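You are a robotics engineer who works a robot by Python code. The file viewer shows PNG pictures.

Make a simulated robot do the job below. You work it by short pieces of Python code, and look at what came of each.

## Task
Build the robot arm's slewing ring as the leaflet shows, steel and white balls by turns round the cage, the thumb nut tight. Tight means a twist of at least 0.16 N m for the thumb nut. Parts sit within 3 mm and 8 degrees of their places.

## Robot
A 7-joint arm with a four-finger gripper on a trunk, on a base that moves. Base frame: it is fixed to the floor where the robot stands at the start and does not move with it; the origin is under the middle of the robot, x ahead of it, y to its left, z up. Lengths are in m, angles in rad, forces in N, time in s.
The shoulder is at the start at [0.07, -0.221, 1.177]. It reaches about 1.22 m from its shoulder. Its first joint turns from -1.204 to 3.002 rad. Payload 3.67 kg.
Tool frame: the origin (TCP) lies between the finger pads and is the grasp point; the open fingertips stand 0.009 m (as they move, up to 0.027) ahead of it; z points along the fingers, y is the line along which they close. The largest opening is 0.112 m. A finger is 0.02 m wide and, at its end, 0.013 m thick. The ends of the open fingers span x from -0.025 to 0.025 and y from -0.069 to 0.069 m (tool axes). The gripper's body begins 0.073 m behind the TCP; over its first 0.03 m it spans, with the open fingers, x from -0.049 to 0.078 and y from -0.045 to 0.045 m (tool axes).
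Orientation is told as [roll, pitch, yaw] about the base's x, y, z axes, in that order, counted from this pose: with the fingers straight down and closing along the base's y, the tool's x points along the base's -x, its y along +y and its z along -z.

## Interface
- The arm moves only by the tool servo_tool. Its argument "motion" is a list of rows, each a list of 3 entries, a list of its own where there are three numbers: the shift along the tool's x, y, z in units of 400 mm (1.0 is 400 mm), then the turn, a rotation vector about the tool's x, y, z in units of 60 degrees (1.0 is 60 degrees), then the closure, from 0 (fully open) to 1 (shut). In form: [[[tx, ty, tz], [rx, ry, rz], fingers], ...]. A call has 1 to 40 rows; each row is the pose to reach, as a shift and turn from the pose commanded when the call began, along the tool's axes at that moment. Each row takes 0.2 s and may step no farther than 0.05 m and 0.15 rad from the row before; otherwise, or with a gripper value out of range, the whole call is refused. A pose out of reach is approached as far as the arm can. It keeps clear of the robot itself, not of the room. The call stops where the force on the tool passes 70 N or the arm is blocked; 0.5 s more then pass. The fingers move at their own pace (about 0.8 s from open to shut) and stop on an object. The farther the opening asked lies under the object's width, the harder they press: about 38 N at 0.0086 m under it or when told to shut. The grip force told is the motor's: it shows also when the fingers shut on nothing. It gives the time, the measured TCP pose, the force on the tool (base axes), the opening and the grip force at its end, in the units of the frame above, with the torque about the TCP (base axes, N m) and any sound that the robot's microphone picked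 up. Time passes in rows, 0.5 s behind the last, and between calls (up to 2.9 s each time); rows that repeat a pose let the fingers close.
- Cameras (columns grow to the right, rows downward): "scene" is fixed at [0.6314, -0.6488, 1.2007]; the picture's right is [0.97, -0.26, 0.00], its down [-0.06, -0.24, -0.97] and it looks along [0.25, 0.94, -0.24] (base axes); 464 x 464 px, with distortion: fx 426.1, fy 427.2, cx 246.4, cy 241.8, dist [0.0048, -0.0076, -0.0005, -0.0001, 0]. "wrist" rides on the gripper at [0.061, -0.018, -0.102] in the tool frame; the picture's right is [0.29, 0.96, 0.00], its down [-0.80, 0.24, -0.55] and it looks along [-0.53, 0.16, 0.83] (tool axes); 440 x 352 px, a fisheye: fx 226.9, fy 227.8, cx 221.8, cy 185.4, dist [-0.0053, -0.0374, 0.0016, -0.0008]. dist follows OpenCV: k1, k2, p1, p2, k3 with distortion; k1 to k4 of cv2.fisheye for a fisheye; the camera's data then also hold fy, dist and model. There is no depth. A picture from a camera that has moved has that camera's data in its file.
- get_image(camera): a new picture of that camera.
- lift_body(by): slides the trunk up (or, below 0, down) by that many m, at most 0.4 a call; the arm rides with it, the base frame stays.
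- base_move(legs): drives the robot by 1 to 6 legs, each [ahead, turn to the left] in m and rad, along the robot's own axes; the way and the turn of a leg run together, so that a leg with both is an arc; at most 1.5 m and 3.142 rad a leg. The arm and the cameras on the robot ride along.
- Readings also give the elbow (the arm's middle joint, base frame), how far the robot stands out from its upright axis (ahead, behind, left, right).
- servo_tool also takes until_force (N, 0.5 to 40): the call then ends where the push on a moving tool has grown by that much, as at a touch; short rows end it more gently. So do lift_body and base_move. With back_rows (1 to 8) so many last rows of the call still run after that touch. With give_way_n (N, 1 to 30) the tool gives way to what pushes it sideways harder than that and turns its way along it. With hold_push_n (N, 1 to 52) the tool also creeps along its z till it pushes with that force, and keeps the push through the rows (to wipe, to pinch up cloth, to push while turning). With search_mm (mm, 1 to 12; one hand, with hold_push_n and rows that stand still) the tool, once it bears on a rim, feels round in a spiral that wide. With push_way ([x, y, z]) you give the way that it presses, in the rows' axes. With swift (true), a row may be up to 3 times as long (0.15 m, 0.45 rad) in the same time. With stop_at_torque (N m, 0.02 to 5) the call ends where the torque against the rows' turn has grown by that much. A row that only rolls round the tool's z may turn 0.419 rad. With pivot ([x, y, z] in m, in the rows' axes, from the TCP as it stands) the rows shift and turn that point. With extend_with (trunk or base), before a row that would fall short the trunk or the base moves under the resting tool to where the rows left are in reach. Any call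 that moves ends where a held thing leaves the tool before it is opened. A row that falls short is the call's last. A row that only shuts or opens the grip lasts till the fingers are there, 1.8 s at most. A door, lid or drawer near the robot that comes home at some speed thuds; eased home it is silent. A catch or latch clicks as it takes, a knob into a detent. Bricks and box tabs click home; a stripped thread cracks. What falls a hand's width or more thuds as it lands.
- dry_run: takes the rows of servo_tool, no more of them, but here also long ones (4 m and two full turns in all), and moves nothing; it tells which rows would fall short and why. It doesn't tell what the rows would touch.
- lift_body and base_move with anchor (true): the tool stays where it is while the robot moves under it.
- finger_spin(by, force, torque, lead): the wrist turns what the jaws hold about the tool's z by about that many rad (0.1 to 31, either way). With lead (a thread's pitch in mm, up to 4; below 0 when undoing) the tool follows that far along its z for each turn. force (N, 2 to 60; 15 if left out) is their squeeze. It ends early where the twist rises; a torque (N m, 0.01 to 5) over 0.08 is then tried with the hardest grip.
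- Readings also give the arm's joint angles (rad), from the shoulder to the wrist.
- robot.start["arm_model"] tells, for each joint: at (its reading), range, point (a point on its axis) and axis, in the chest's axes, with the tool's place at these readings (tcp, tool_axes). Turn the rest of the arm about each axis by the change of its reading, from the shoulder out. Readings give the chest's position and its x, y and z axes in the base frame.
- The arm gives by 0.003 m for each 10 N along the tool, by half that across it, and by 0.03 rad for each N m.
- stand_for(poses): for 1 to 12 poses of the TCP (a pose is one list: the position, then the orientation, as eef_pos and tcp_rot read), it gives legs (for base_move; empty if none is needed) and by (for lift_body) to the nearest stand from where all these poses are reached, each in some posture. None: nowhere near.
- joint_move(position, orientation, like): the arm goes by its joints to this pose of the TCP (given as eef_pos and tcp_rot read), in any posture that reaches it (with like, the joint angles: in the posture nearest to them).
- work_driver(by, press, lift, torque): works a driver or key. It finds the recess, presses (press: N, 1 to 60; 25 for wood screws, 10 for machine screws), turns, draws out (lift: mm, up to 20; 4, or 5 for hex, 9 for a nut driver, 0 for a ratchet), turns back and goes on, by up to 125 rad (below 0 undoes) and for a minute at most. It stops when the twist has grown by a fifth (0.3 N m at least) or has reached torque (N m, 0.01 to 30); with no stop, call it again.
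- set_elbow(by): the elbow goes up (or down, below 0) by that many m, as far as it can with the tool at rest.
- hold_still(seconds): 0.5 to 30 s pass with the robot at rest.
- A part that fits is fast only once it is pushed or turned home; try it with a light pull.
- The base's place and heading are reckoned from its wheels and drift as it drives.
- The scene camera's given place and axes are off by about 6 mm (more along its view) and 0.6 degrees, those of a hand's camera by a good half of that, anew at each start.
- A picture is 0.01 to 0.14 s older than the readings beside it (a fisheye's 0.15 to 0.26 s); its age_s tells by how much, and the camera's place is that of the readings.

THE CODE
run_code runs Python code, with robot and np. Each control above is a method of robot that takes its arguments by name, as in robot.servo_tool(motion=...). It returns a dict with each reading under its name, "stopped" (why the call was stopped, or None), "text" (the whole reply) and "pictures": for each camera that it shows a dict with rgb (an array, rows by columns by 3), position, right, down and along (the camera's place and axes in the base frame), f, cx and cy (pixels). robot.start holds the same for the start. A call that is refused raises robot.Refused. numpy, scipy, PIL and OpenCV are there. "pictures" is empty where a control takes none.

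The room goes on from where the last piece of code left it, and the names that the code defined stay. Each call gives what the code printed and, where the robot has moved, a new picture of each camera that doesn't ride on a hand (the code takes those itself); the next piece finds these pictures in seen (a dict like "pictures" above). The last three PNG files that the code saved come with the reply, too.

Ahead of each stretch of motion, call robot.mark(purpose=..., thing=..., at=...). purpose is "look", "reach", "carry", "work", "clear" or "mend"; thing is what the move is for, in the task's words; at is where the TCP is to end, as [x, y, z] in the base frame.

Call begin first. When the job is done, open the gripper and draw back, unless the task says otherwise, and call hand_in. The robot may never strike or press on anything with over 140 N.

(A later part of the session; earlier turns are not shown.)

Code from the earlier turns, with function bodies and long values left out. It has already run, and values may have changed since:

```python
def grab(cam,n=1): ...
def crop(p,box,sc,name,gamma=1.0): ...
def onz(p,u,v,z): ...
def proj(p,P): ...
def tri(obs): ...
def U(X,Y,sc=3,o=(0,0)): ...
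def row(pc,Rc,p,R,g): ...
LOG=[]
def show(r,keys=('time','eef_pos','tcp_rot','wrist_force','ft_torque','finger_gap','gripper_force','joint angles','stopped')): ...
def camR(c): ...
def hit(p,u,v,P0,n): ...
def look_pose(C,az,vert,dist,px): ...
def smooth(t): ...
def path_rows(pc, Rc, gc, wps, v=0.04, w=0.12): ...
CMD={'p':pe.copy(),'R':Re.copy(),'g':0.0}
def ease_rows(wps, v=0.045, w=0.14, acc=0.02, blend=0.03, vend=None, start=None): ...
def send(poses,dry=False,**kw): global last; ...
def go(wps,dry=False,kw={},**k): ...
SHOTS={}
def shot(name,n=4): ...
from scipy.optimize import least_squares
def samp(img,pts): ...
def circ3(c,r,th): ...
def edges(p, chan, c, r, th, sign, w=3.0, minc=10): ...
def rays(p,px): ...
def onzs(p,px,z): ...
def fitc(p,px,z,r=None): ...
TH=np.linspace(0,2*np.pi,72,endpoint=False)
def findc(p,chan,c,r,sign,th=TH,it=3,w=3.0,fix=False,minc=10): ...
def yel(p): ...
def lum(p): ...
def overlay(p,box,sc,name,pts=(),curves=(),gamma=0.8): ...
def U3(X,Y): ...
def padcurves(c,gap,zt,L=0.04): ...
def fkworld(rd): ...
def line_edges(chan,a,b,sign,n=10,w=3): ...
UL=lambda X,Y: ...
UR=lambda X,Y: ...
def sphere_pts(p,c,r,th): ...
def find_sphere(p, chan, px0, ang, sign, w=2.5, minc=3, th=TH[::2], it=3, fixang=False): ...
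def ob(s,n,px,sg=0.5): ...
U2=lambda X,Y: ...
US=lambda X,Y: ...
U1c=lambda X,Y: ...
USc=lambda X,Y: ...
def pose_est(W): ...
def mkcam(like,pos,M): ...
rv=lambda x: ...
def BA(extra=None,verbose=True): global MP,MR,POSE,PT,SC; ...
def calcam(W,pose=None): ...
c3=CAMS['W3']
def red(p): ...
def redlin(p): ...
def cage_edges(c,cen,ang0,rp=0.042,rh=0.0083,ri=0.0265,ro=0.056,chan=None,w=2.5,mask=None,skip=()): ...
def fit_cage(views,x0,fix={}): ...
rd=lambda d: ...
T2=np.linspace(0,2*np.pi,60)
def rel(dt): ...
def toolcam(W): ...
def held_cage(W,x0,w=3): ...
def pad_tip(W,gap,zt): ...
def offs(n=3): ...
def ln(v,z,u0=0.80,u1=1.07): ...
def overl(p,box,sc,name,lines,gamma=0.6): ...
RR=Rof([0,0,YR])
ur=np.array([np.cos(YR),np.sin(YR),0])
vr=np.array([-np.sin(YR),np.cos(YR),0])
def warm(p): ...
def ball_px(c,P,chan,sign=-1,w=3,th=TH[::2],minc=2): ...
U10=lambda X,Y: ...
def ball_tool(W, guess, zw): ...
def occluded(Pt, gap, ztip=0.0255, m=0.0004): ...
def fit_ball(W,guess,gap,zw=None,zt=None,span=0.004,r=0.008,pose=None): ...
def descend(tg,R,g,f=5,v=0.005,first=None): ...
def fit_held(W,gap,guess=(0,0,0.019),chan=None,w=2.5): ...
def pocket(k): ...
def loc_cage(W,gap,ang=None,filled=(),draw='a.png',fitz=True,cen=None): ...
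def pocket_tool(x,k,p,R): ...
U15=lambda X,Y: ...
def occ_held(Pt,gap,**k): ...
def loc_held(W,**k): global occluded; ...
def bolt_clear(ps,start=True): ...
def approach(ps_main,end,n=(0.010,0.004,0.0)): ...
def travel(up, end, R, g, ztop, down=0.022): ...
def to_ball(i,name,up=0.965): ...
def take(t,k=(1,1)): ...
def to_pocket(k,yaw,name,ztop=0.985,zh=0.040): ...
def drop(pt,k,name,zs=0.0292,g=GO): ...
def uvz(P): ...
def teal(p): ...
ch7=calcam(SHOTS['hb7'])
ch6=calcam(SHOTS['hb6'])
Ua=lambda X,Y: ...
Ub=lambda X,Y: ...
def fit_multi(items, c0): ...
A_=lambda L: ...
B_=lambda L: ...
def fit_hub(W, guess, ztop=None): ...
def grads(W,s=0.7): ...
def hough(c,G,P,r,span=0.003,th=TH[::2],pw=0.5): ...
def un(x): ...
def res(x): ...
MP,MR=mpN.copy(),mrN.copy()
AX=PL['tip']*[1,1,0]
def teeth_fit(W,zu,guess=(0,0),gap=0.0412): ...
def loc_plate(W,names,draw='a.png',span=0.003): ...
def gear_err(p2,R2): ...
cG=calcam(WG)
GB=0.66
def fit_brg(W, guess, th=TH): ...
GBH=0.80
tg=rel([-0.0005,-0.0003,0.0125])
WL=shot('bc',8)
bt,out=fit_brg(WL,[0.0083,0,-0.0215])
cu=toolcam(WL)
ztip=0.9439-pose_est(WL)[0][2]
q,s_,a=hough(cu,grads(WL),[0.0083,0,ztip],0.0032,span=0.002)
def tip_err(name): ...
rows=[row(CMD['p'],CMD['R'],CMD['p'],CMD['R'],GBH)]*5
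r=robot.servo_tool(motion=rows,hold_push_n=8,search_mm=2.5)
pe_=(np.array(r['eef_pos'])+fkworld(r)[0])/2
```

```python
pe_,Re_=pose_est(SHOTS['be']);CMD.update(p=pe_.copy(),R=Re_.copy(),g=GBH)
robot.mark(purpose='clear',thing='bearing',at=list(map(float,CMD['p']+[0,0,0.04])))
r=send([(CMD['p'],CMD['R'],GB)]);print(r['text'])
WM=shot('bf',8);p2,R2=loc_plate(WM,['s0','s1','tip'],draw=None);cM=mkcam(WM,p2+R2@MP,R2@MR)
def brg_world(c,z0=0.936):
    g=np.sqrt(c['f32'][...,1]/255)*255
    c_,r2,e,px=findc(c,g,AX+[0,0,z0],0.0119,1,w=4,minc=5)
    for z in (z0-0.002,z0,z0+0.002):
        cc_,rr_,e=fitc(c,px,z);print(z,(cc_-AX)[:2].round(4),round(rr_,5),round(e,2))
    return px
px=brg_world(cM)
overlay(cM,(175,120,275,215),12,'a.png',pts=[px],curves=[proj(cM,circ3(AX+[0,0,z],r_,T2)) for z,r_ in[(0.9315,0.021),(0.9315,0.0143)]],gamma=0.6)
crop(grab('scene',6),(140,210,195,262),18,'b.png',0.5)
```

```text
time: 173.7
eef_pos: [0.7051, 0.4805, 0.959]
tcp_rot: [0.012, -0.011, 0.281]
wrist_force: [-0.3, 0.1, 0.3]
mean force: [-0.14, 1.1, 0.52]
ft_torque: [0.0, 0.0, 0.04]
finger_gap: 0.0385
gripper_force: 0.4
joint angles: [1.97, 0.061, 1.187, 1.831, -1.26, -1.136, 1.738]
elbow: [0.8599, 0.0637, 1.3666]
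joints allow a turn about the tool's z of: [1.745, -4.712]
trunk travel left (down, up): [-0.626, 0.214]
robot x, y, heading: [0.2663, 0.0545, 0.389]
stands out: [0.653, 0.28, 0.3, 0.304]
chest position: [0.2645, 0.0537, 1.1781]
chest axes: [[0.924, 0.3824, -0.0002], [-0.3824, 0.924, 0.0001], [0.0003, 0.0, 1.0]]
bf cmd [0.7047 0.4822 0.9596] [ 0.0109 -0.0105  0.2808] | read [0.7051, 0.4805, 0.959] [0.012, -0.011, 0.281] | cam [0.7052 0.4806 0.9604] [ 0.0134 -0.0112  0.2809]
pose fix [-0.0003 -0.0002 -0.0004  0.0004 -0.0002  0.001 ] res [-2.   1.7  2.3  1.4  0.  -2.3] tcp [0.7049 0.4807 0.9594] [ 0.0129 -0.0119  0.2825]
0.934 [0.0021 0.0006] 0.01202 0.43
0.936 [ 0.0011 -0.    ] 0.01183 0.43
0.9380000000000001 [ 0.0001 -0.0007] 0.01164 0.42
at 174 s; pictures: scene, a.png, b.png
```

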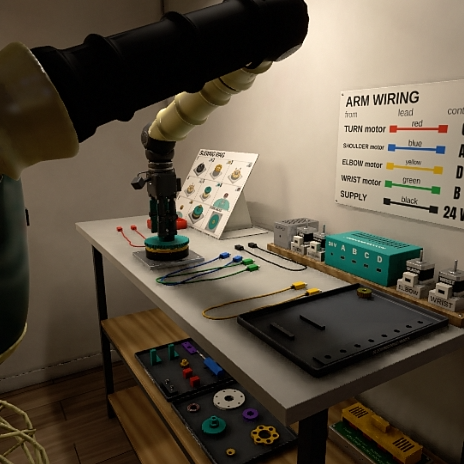

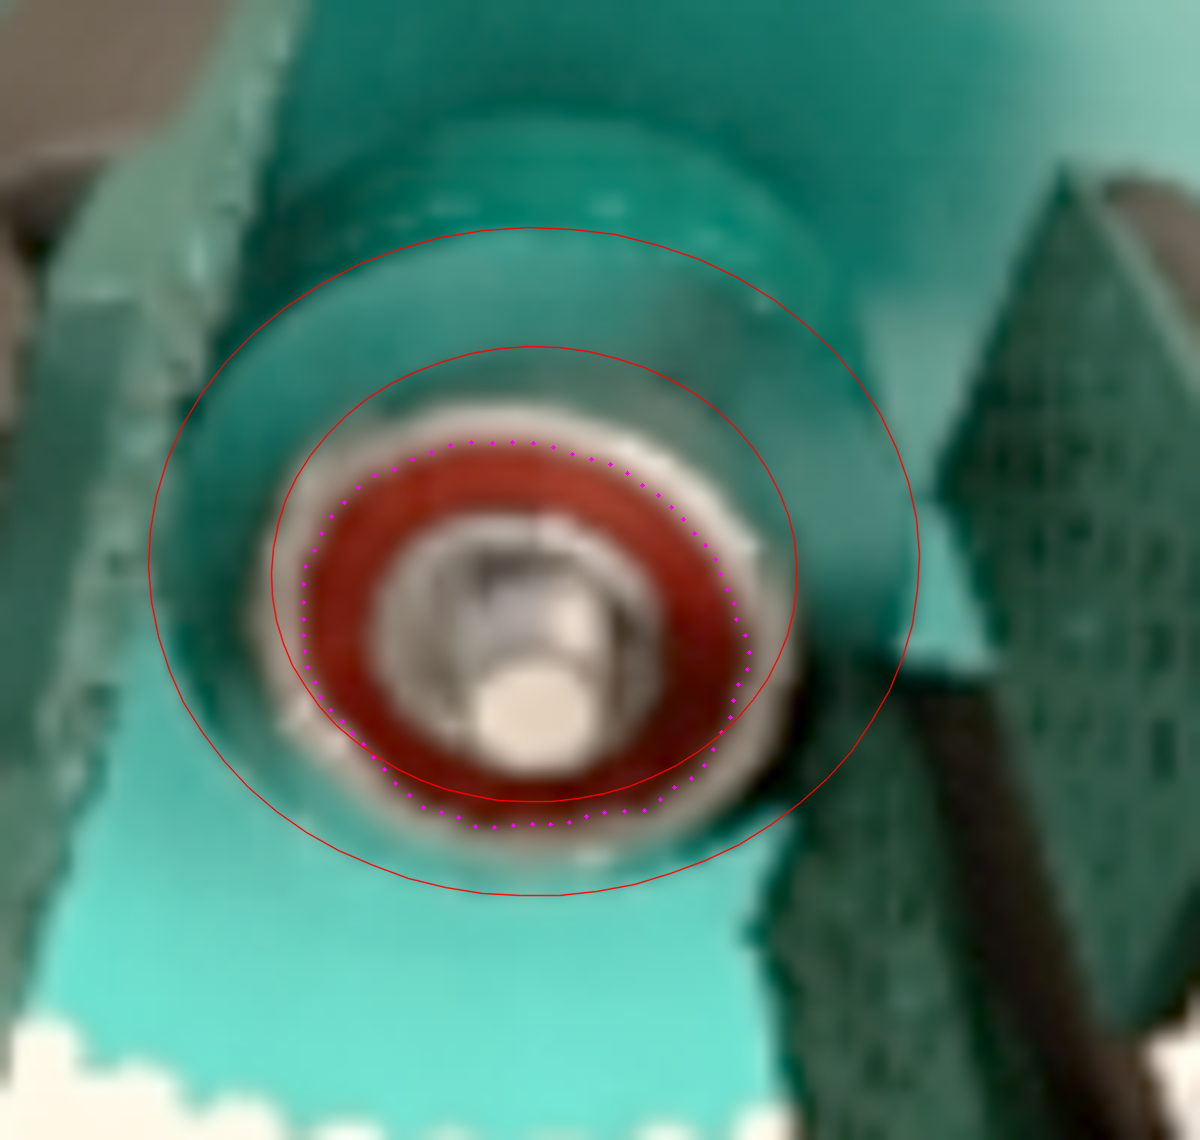

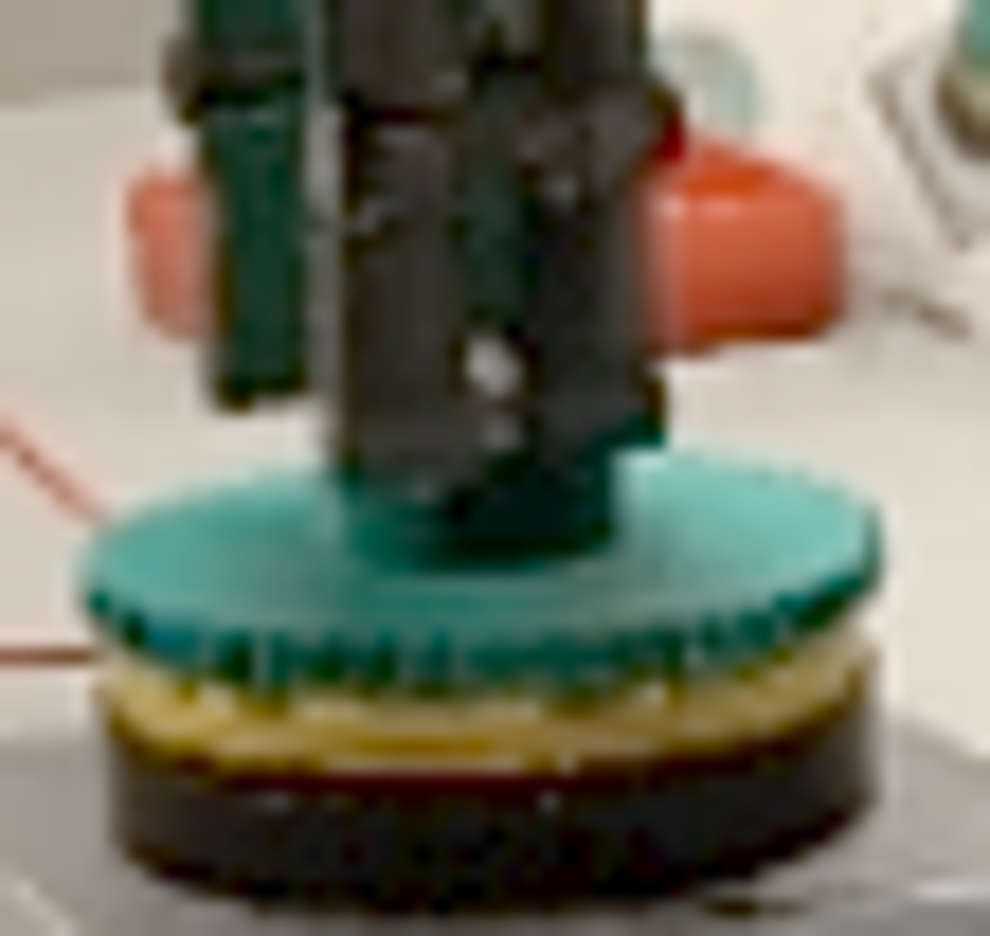

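```python
def brg_pose(c,x0,rings=((0.01195,1),(0.00803,-1)),w=3,draw=None,box=(175,120,275,215),ok=None):
    f=c['f32'];g=np.sqrt(f[...,1]/255)*255;x=np.array(x0,float);th=np.linspace(0,2*np.pi,90,endpoint=False)
    for it in range(3):
        Q=rv([x[3],x[4],0]);c2=mkcam(c,Q.T@(c['position']-x[:3]),Q.T@camR(c));E=[(r_,edges(c2,g,np.zeros(3),r_,th,sg,w if it==0 else 1.8,minc=5)) for r_,sg in rings]
        def res(x):
            Q=rv([x[3],x[4],0]);c2=mkcam(c,Q.T@(c['position']-x[:3]),Q.T@camR(c))
            return np.concatenate([(np.linalg.norm(onzs(c2,px,0)[:,:2],axis=1)-r_)/0.0002 for r_,px in E])
        so=least_squares(res,x,loss='soft_l1',x_scale=[0.001]*3+[0.05]*2);x=so.x
    n=rv([x[3],x[4],0])[:,2];print('centre',x[:3].round(4),'normal',n.round(3),'tilt deg',np.degrees(np.arccos(n[2])).round(1),'err',np.median(np.abs(so.fun)).round(2))
    if draw:
        Q=rv([x[3],x[4],0]);cs=[proj(c,x[:3]+circ3([0,0,h],r_,T2)@Q.T) for h,r_ in[(0,0.014),(-0.008,0.014),(0,0.01195),(0,0.00803)]]
        overlay(c,box,12,draw,curves=cs,gamma=0.55)
    return x
for s in ('ba','bb','be','bf'):
    print(s,end=' ');brg_pose(toolcam(SHOTS[s]),[0.0085,0,-0.0215,0,0])
WM2=shot('bf2',16);cM=mkcam(WM2,p2+R2@MP,R2@MR)
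xb=brg_pose(cM,[*AX[:2],0.937,0,0],w=4,draw='a.png');print(xb[:2]-AX[:2])
crop(WM2,(185,130,260,200),16,'b.png',0.5)
```

```text
ba centre [ 0.0095  0.0005 -0.0235] normal [-0.062 -0.01   0.998] tilt deg 3.6 err 0.36
bb centre [ 0.0092  0.0004 -0.0231] normal [-0.037 -0.012  0.999] tilt deg 2.2 err 0.43
be centre [ 0.0091  0.0002 -0.0221] normal [ 0.019 -0.024  1.   ] tilt deg 1.8 err 0.62
bf centre [ 0.0101  0.0011 -0.0241] normal [ 0.043 -0.148  0.988] tilt deg 8.8 err 0.63
bf2 cmd [0.7047 0.4822 0.9596] [ 0.0109 -0.0105  0.2808] | read [0.7051, 0.4805, 0.959] [0.012, -0.011, 0.281] | cam [0.7052 0.4806 0.9604] [ 0.0134 -0.0112  0.2809]
centre [0.7145 0.4849 0.9354] normal [ 0.075 -0.146  0.986] tilt deg 9.4 err 0.64
[ 1.54282818e-03 -2.40784828e-05]
at 174 s; pictures: a.png, b.png
```

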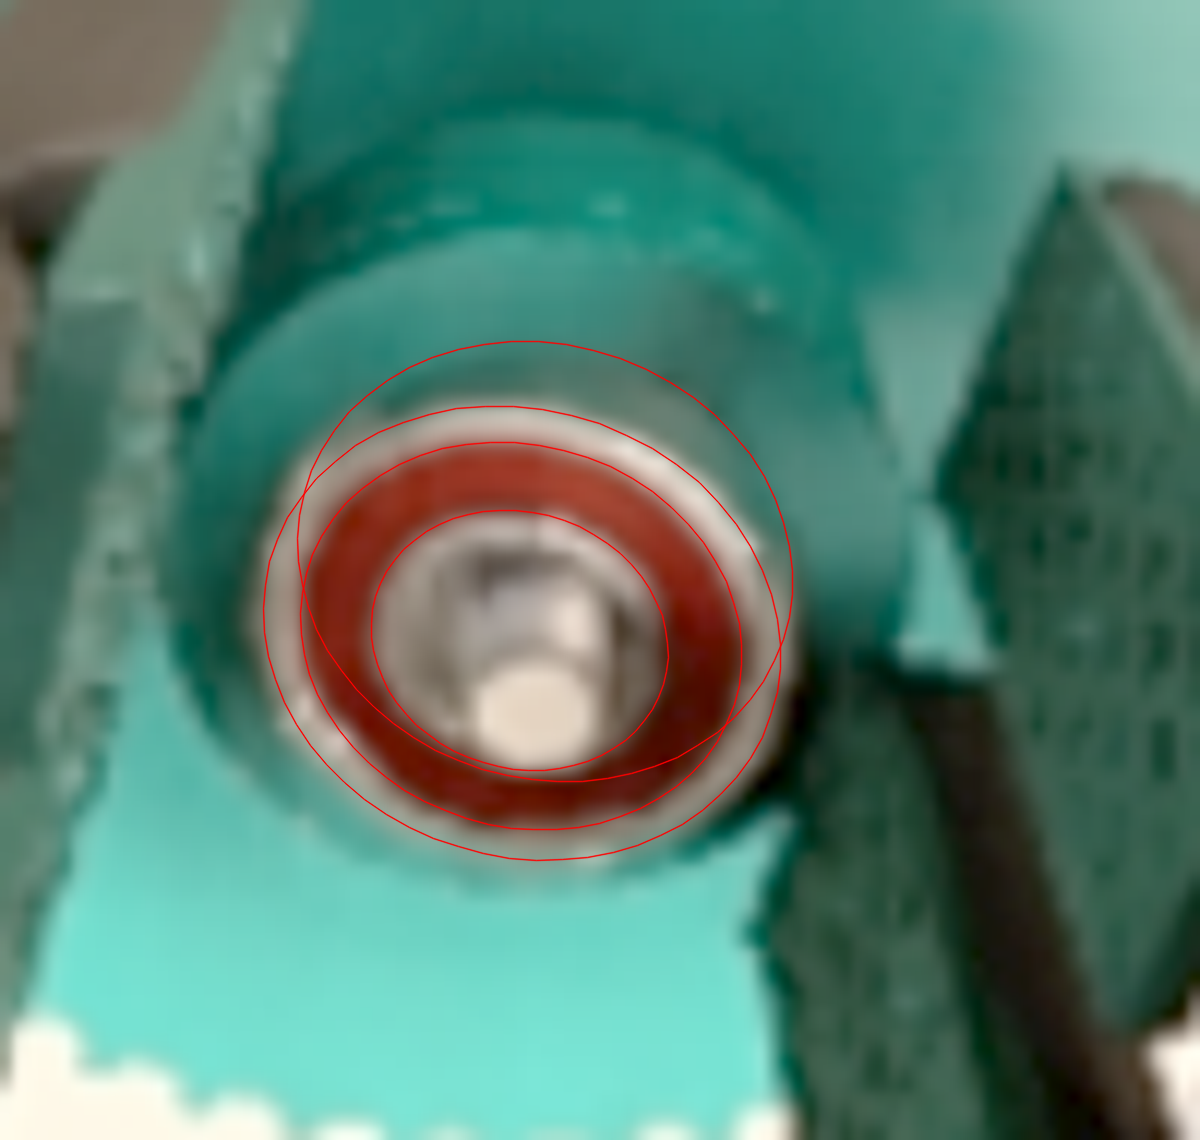

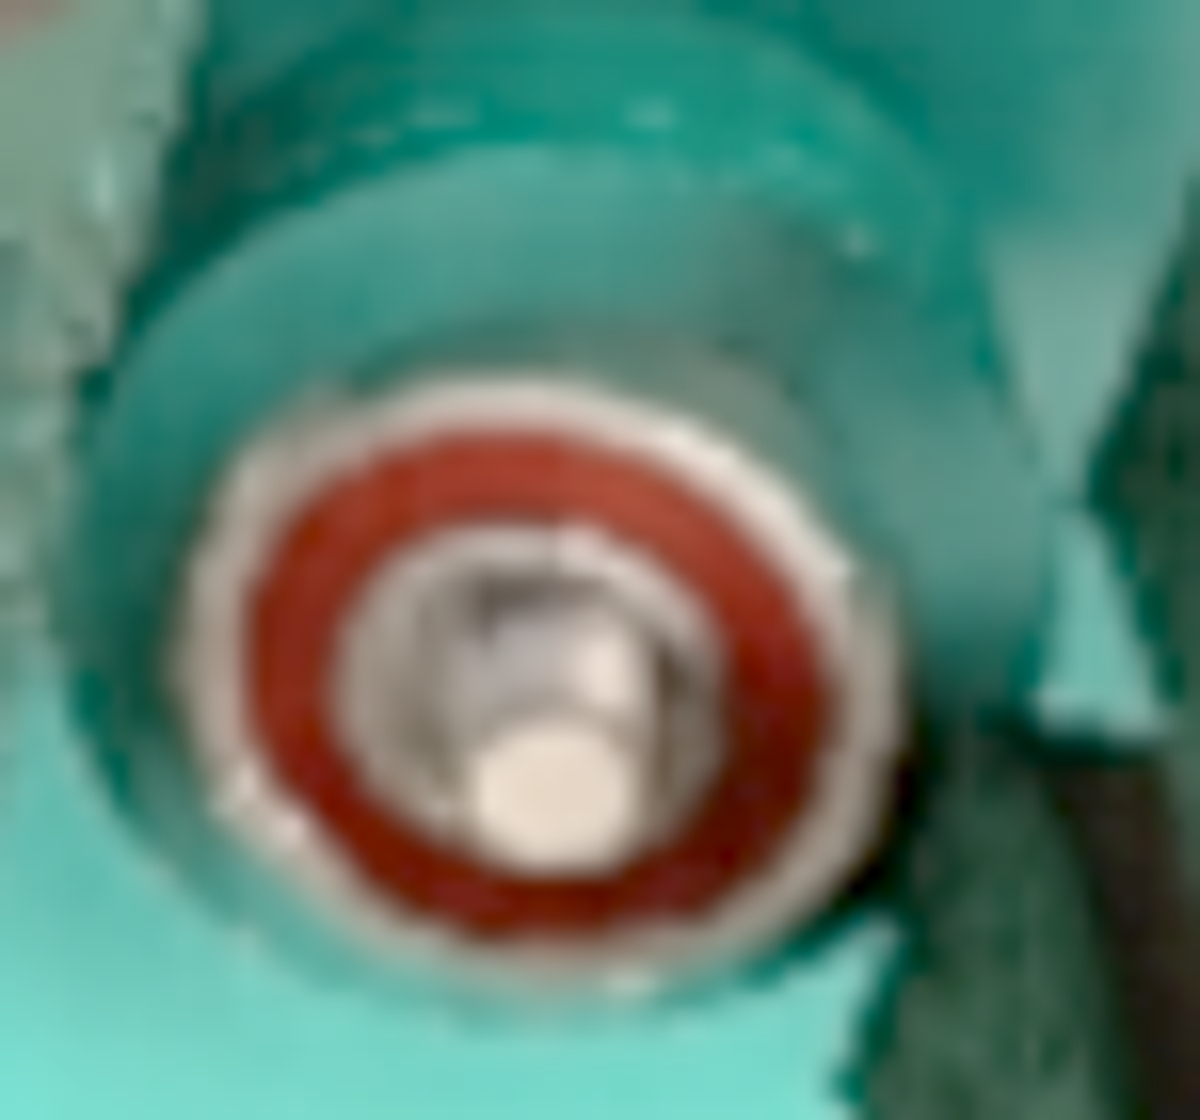

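```python
tgt=AX-0.0085*ur+0.0010*vr+[0,0,0.9525]
dp=CMD['p']-p2
robot.mark(purpose='mend',thing='bearing',at=list(map(float,tgt)))
GW=0.535
t1=tgt+dp*[0.5,0.5,0]
r=send([(CMD['p']+[0,0,0.0005],CMD['R'],GW),(np.array([t1[0],t1[1],0.9595]),RR,GW),(np.array([t1[0],t1[1],0.956]),RR,GW),(t1,RR,GW)],until_force=5);show(r)
WN=shot('bg',8);p2,R2=loc_plate(WN,['s0','s1','tip'],draw=None);cN=mkcam(WN,p2+R2@MP,R2@MR)
tipc=p2+R2@[0,0,0.025];print('tips rel axis u,v',(tipc-AX)@ur,(tipc-AX)@vr)
xb=brg_pose(cN,xb,w=3,draw='a.png',box=(165,115,285,225))
```

```text
{'time': 175.2, 'eef_pos': [0.7042, 0.4834, 0.9516], 'tcp_rot': [-0.005, -0.002, 0.299], 'wrist_force': [-0.4, 0.4, -0.3], 'ft_torque': [0.03, -0.01, 0.02], 'finger_gap': 0.0521, 'gripper_force': 0.0, 'joint angles': [1.96, 0.047, 1.18, 1.815, -1.25, -1.143, 1.712], 'stopped': None}
bg cmd [0.7044 0.4842 0.9525] [0.     0.     0.2977] | read [0.7042, 0.4834, 0.9516] [-0.005, -0.002, 0.299] | cam [0.7048 0.4834 0.9527] [-0.0034 -0.0005  0.2956]
pose fix [ 0.0001 -0.0006  0.0004  0.0008  0.0004 -0.0011] res [ 0.2  0.9  2.3  0.4 -1.5 -0.8] tcp [0.7044 0.4831 0.9524] [-0.003  -0.001   0.2975]
tips rel axis u,v -0.008667367838266266 0.0006821885607978248
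centre [0.714  0.485  0.9355] normal [ 0.095 -0.134  0.986] tilt deg 9.4 err 0.64
at 175 s; pictures: scene, a.png
```

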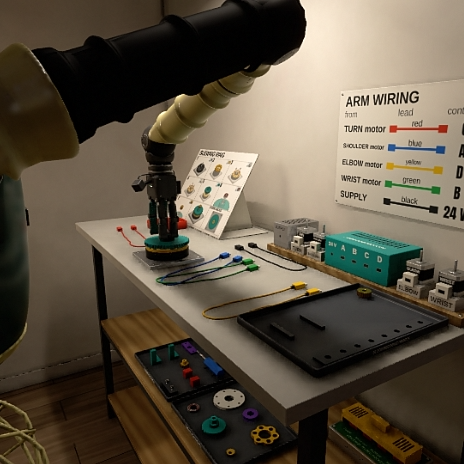

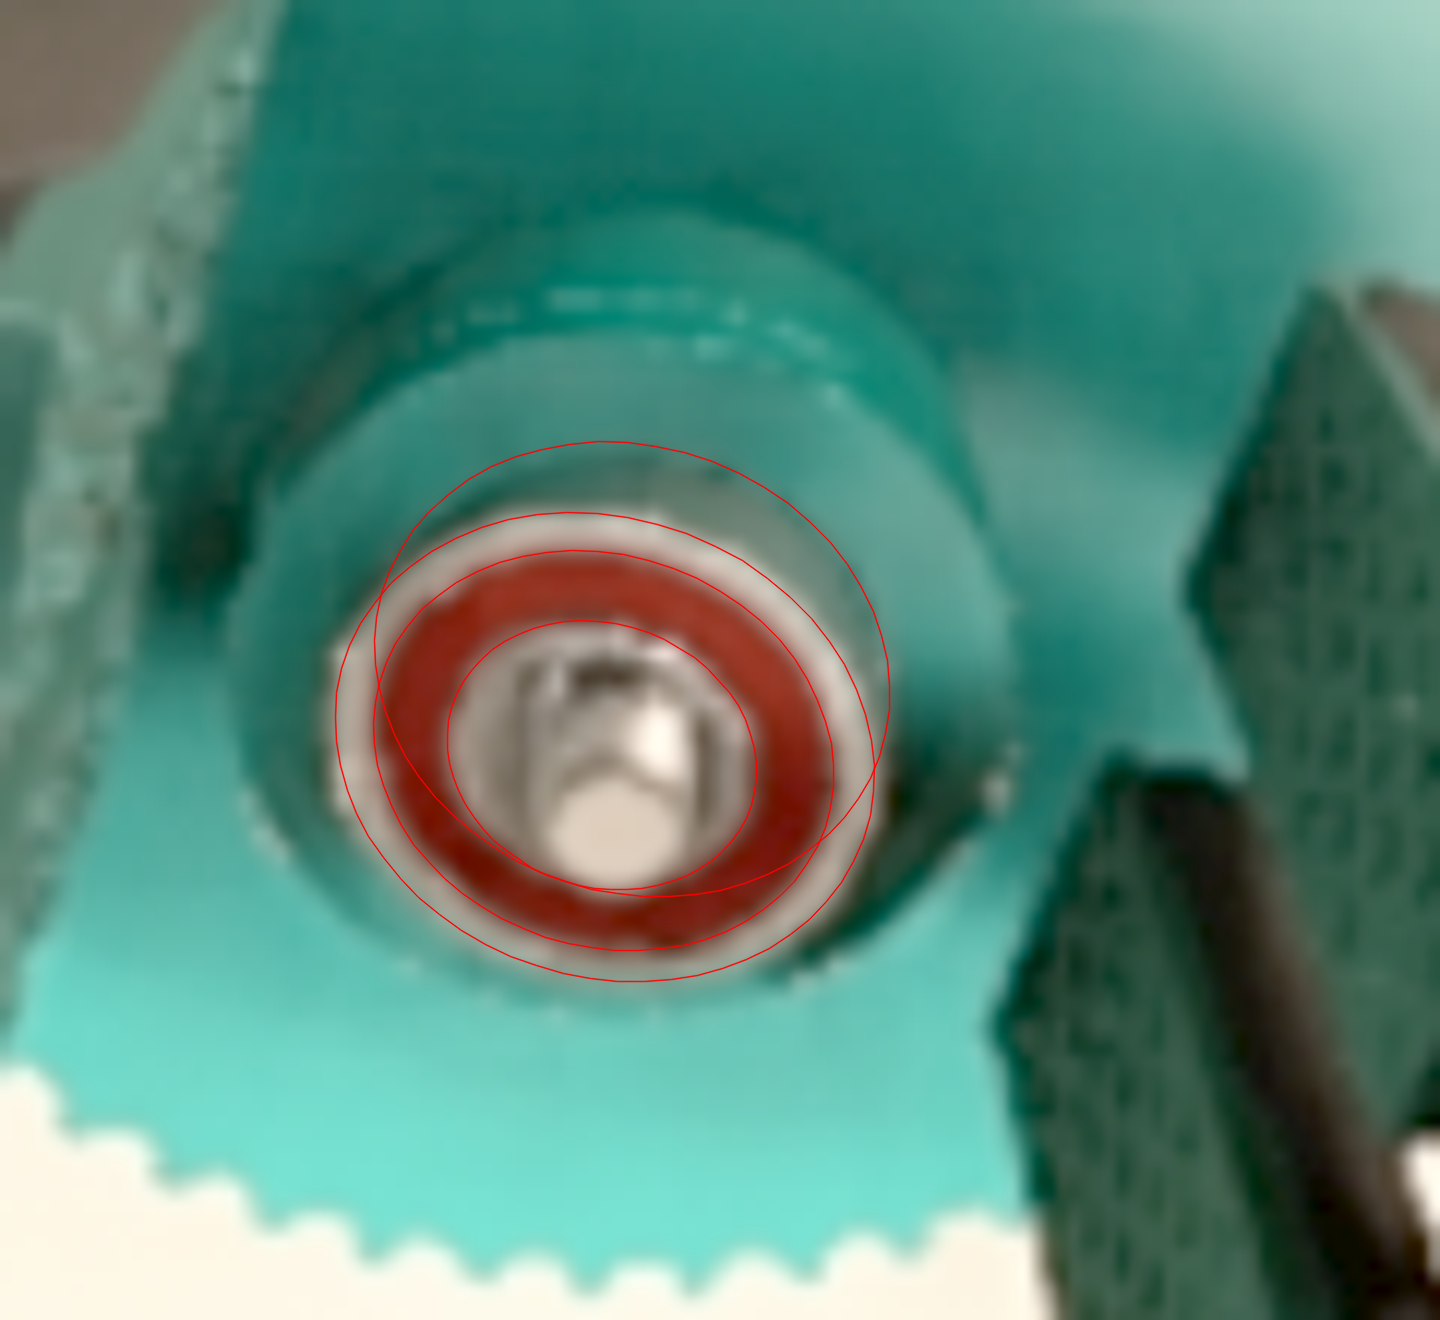

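```python
r=send([(CMD['p'],RR,0.60),(CMD['p'],RR,0.655)]);print(r['text'])
WO=shot('bh',10);p2,R2=loc_plate(WO,['s0','s1','tip'],draw=None);cO=mkcam(WO,p2+R2@MP,R2@MR)
tipc=p2+R2@[0,0,0.025];print('tips rel axis u,v',(tipc-AX)@ur,(tipc-AX)@vr)
xb=brg_pose(cO,[*AX[:2],0.934,0,0],w=4,draw='a.png',box=(165,115,285,225))
```

```text
time: 175.9
eef_pos: [0.7046, 0.4831, 0.9522]
tcp_rot: [-0.005, -0.001, 0.299]
wrist_force: [0.2, 0.4, -0.1]
mean force: [0.2, 0.01, -0.08]
ft_torque: [0.0, 0.0, -0.03]
finger_gap: 0.042
gripper_force: 12.3
joint angles: [1.962, 0.049, 1.18, 1.817, -1.25, -1.143, 1.712]
elbow: [0.8585, 0.0697, 1.3619]
joints allow a turn about the tool's z of: [1.745, -4.712]
trunk travel left (down, up): [-0.626, 0.214]
robot x, y, heading: [0.2664, 0.0545, 0.389]
stands out: [0.655, 0.28, 0.3, 0.303]
chest position: [0.2645, 0.0537, 1.1781]
chest axes: [[0.9239, 0.3826, -0.0002], [-0.3826, 0.9239, 0.0001], [0.0002, -0.0001, 1.0]]
bh cmd [0.7044 0.4842 0.9525] [0.     0.     0.2977] | read [0.7046, 0.4831, 0.9522] [-0.005, -0.001, 0.299] | cam [0.7042 0.4833 0.9532] [-0.0027 -0.0009  0.297 ]
pose fix [-0.0001 -0.0007  0.0002  0.0005  0.0001 -0.0017] res [-0.8  0.1  1.5  1.7 -0.5 -1.3] tcp [0.7043 0.4826 0.953 ] [-0.003  -0.0015  0.2973]
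tips rel axis u,v -0.008866398671506685 0.00022620958681301433
centre [0.7129 0.4852 0.9363] normal [0.025 0.    1.   ] tilt deg 1.5 err 0.42
at 176 s; pictures: scene, a.png
```

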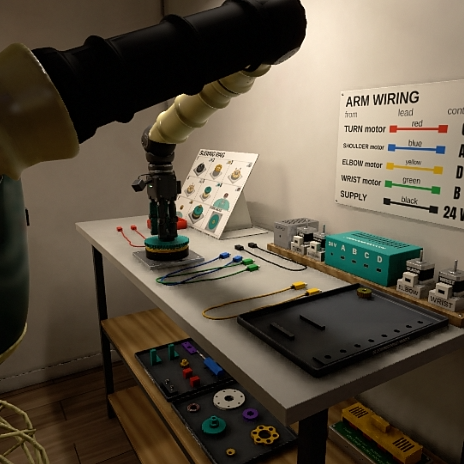

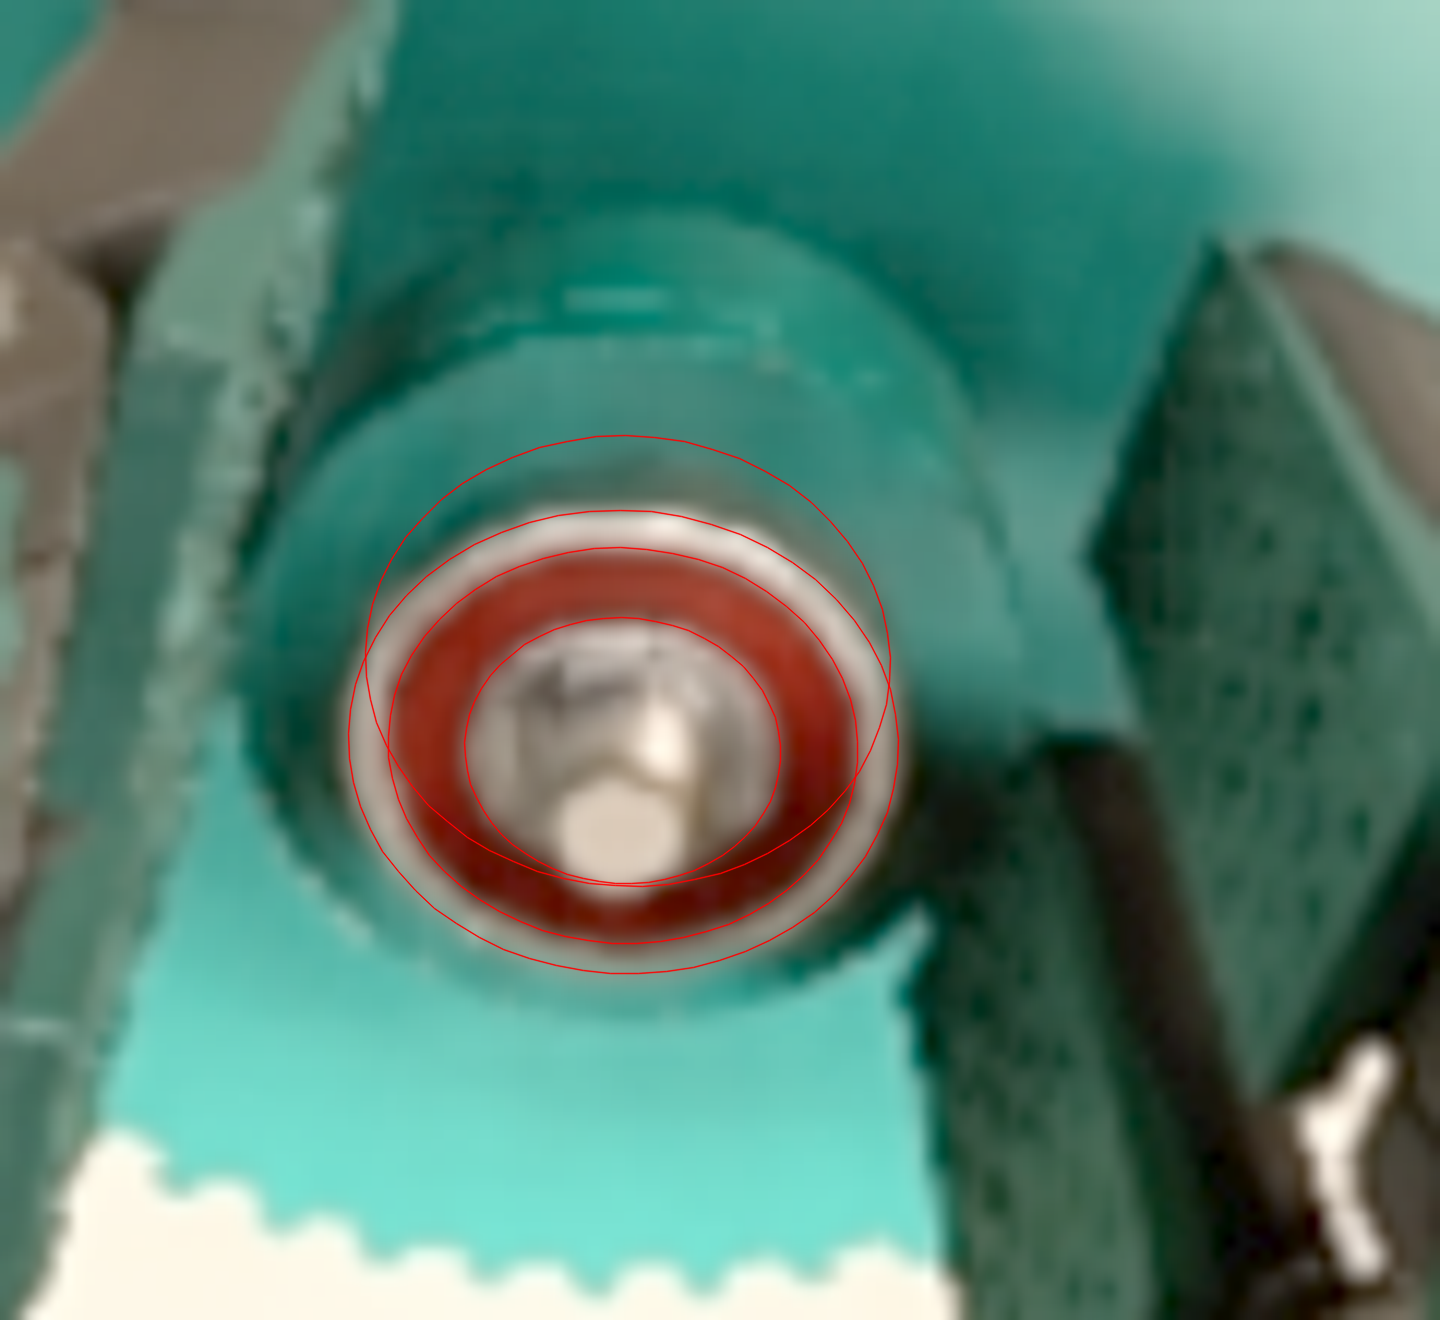

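```python
robot.mark(purpose='clear',thing='gear and bearing',at=list(map(float,CMD['p']+[0,0,0.035])))
r=send([(CMD['p'],RR,0.57)]);show(r,('time','finger_gap','wrist_force'))
WP=shot('bi',8);p2,R2=loc_plate(WP,['s0','s1','tip'],draw=None);cP=mkcam(WP,p2+R2@MP,R2@MR)
xb=brg_pose(cP,[*AX[:2],0.936,0,0],w=3,draw=None)
NUT=np.array([1.0838,0.0918,0.877]);GN=0.645
end=NUT+[0,0,0.035]-np.array([0.0003,-0.0003,-0.0008])
a=CMD['p'].copy();a[2]=0.995;b=end.copy();b[2]=0.96
ps=ease_rows([(a,RR,0.57),(b,RR,GN),(end,RR,GN)],v=0.046,acc=0.013,blend=0.020,vend=0.003)
print([(np.linalg.norm((p_-AX)[:2]).round(3),p_[2].round(3)) for p_,_,_ in ps[:6]])
robot.mark(purpose='reach',thing='thumb nut',at=list(map(float,NUT+[0,0,0.0165])))
r=send(ps);show(r)
WQ=shot('hn',8);cQ=calcam(WQ);pQ,RQ=pose_est(WQ)
overl(cQ,(165,95,295,235),9,'a.png',[(circ3(NUT,0.015,TH[::3]),(255,0,255))])
crop(grab('scene',8),(135,215,200,270),18,'b.png',0.55)
```

```text
{'time': 176.5, 'finger_gap': 0.0485, 'wrist_force': [0.7, -0.5, 0.0]}
bi cmd [0.7044 0.4842 0.9525] [0.     0.     0.2977] | read [0.7049, 0.4831, 0.952] [-0.005, -0.001, 0.299] | cam [0.7045 0.4834 0.9531] [-0.0023 -0.0007  0.297 ]
pose fix [-0.0001 -0.0008  0.0003  0.0006  0.0002 -0.0019] res [-0.1  0.   1.4  1.2 -0.9 -0.8] tcp [0.7045 0.4825 0.9529] [-0.0028 -0.0013  0.2971]
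centre [0.7131 0.4857 0.9338] normal [-0.022  0.007  1.   ] tilt deg 1.3 err 0.58
[(np.float64(0.009), np.float64(0.965)), (np.float64(0.007), np.float64(0.987)), (np.float64(0.027), np.float64(0.993)), (np.float64(0.07), np.float64(0.99)), (np.float64(0.113), np.float64(0.987)), (np.float64(0.156), np.float64(0.985))]
{'time': 180.6, 'eef_pos': [1.0836, 0.0911, 0.9138], 'tcp_rot': [0.001, 0.001, 0.301], 'wrist_force': [-0.6, -0.4, -0.4], 'ft_torque': [0.01, 0.03, 0.02], 'finger_gap': 0.0406, 'gripper_force': 0.0, 'joint angles': [1.932, 0.815, 0.977, 1.728, -1.363, -1.222, 0.894], 'stopped': None}
hn cmd [1.0835 0.0921 0.9128] [0.     0.     0.2977] | read [1.0836, 0.0911, 0.9138] [0.001, 0.001, 0.301] | cam [1.0845 0.0912 0.9142] [0.0029 0.0026 0.2997]
at 181 s; pictures: scene, a.png, b.png
```

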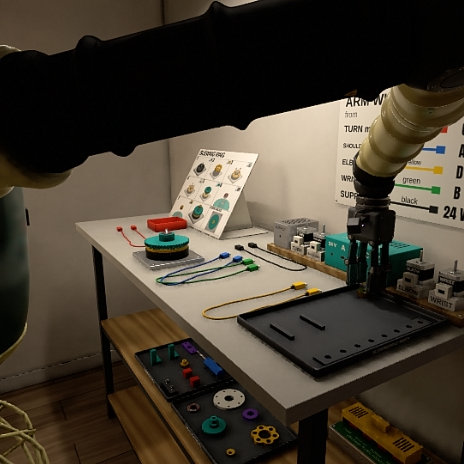

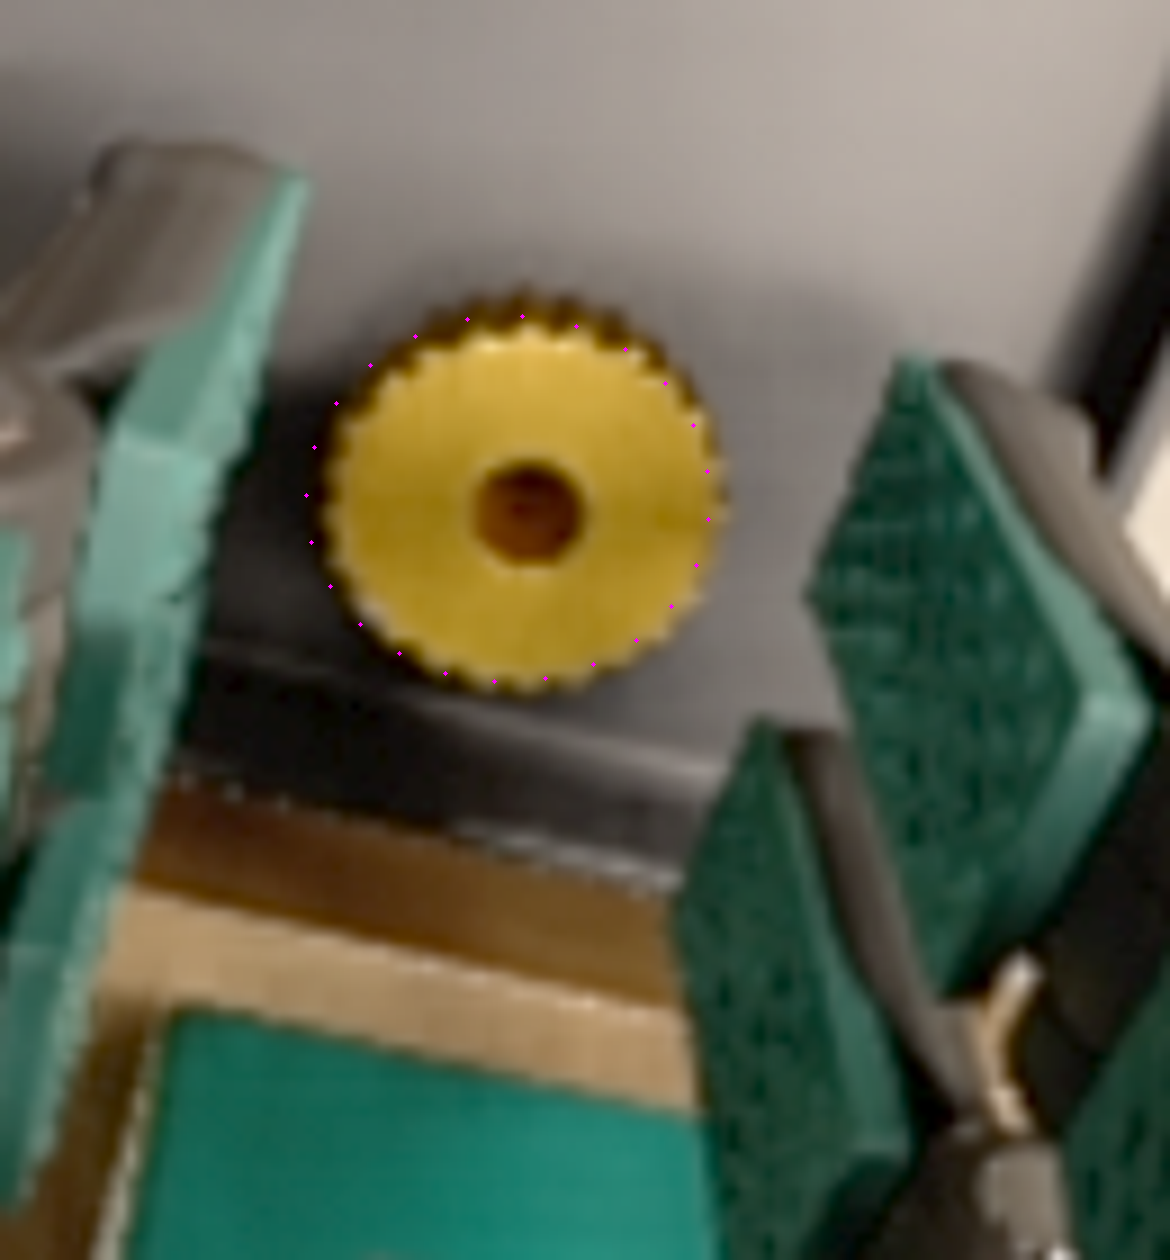

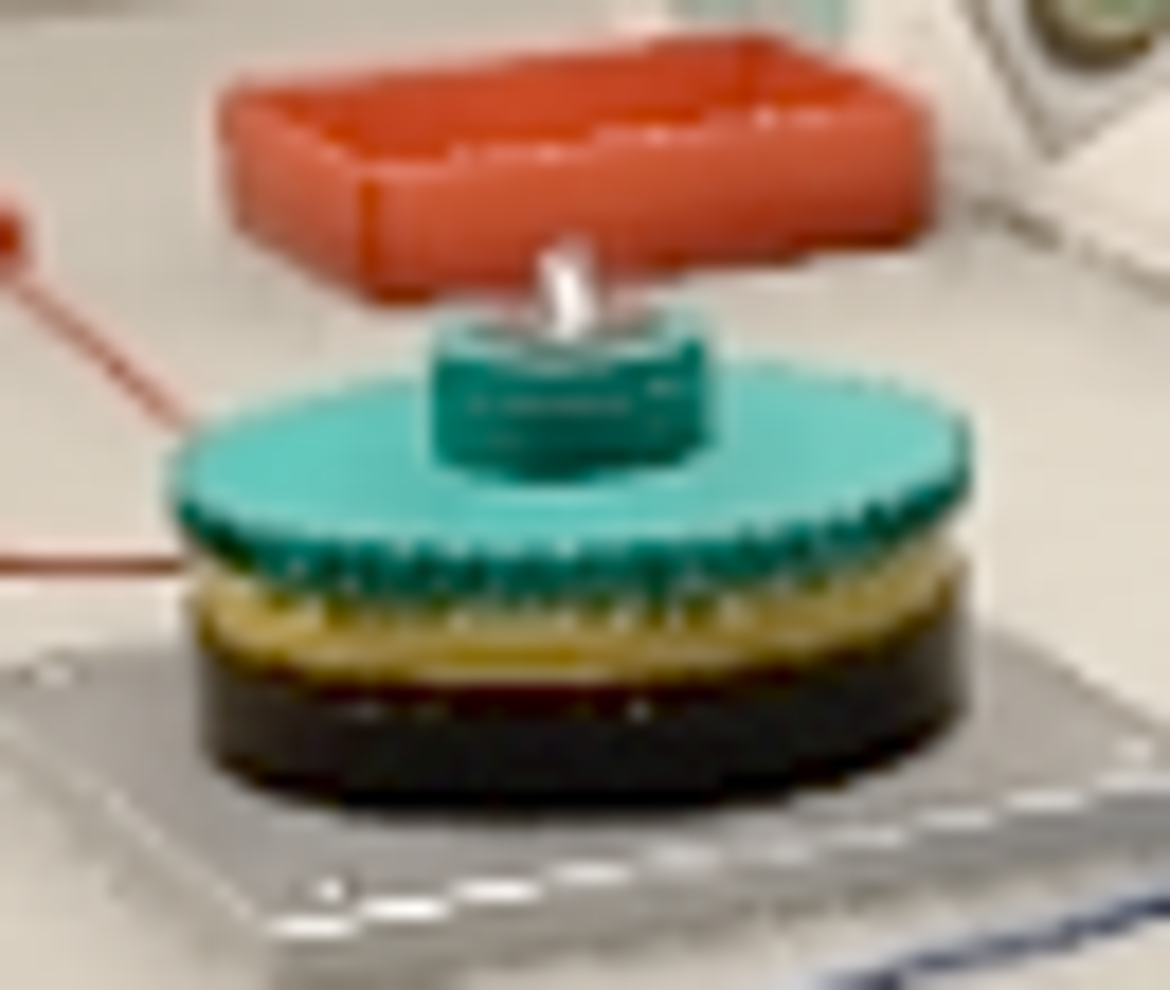

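```python
def nut_hole(c,C,w=3):
    f=c['f32'];return findc(c,np.sqrt(f[...,1]/255)*255,C,0.004,1,th=TH[::2],w=w,minc=4)
obs=[]
for c in (cQ,cG,ch7,ch6):
    m=proj(c,NUT)[0];cc_,r_,e,px=nut_hole(c,NUT,4);print(cc_.round(4),round(r_,4),round(e,2));obs.append((c,*proj(c,cc_)[0]))
print(tri(obs[:3]),tri(obs[:2]+[(c3,*U(762,472,9,(130,190)))]))
for z in (0.875,0.877):
    cu=toolcam(WQ);cc_,r_,e,px=nut_hole(cu,[0.001,0.001,z-pQ[2]],4);print(z,'tool',cc_.round(4),r_)
N0=onz(cG,*obs[1][1:],0.876)
overlay(cG,(205,205,260,255),20,'a.png',curves=[proj(cG,circ3(N0-[0,0,h],0.015,T2)) for h in (0,0.010,0.012)],gamma=0.6)
N1=onz(SC,*U(592,121,11,(310,280)),0.876)
overlay(SC,(350,282,380,304),36,'b.png',curves=[proj(SC,circ3(N1-[0,0,h],0.015,T2)) for h in (0,0.010,0.012)],gamma=0.5)
```

```text
[1.0835 0.0934 0.877 ] 0.004 0.07
[1.0845 0.094  0.877 ] 0.0034 0.22
[1.0842 0.0936 0.877 ] 0.003 0.21
[1.0848 0.0945 0.877 ] 0.003 0.24
(array([1.08389755, 0.09345804, 0.87725995]), [0.00045520262332339933, 0.00037899304916331745, 0.00025982335577024324]) (array([1.08396636, 0.0926169 , 0.87667492]), [0.0009456230097668099, 0.0013302648717471222, 0.0021216235162635905])
0.875 tool [ 0.0013  0.0022 -0.0388] 0.0040921475049133646
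0.877 tool [ 0.0004  0.0019 -0.0368] 0.004032820665504066
at 181 s; pictures: a.png, b.png
```

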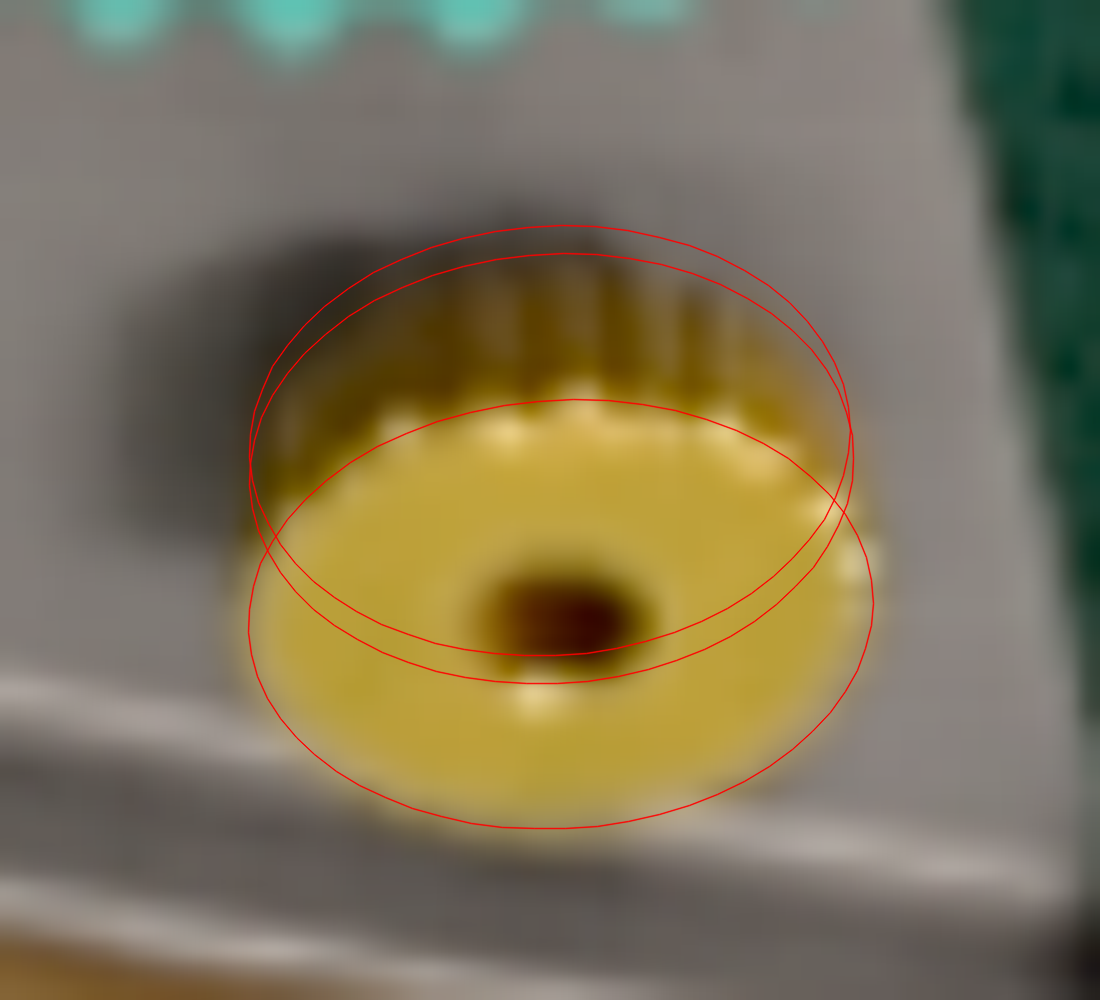

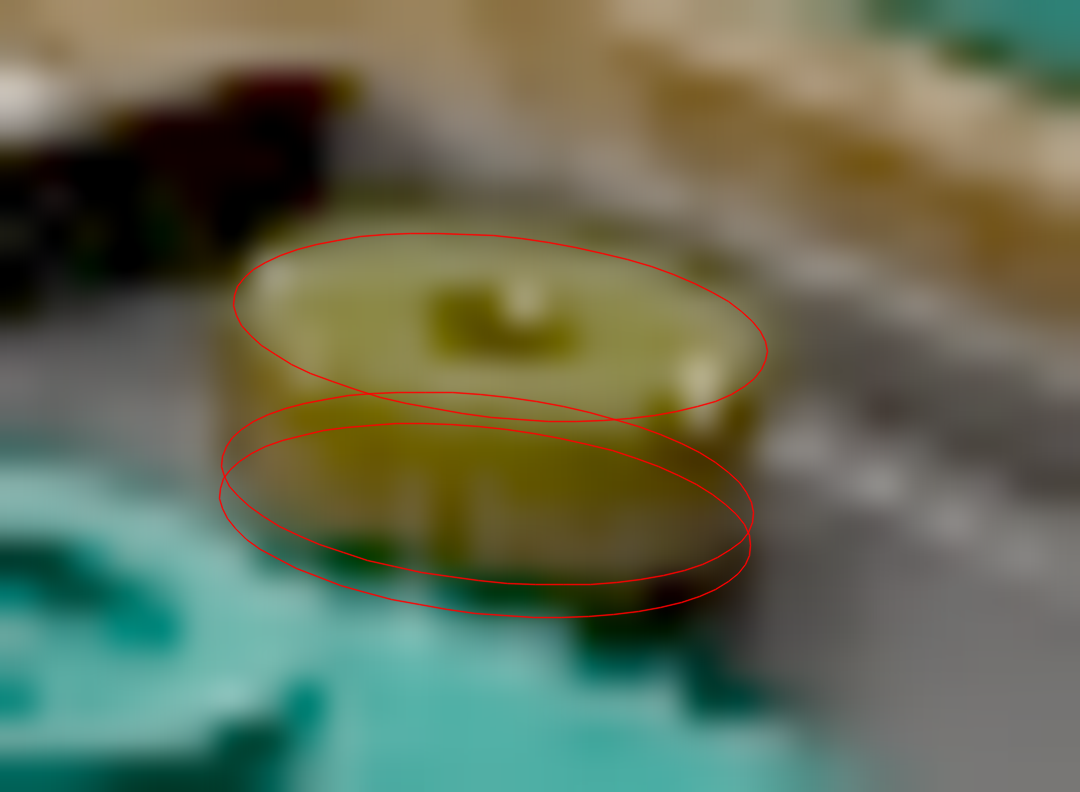

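```python
r=descend(rel([-0.0004,0.0014,0.0185]),RR,GN,f=4,v=0.006,first=rel([-0.0004,0.0014,0.005]));show(r)
WR=shot('dn',8);pR,RR_=pose_est(WR);cu=toolcam(WR)
zt_=0.8765-(pR[2]*2+CMD['p'][2]-0.0003)/3
nc,r_,e,px=nut_hole(cu,[0,0,zt_],4);print(nc.round(4),r_)
overlay(cu,(175,105,285,215),9,'a.png',pts=[px],curves=[proj(cu,circ3([0,0,zt_],0.015,T2))],gamma=0.6)
```

```text
{'time': 182.0, 'eef_pos': [1.084, 0.092, 0.894], 'tcp_rot': [0.0, 0.001, 0.303], 'wrist_force': [-0.2, -1.1, 0.0], 'ft_torque': [-0.01, 0.01, 0.0], 'finger_gap': 0.0406, 'gripper_force': 0.1, 'joint angles': [1.916, 0.808, 0.962, 1.724, -1.375, -1.192, 0.899], 'stopped': None}
dn cmd [1.0835 0.0936 0.8943] [0.     0.     0.2977] | read [1.084, 0.092, 0.894] [0.0, 0.001, 0.303] | cam [1.0825 0.0917 0.8946] [0.0014 0.0025 0.3001]
[-0.0003  0.001  -0.018 ] 0.004016285812244207
at 182 s; pictures: scene, a.png
```

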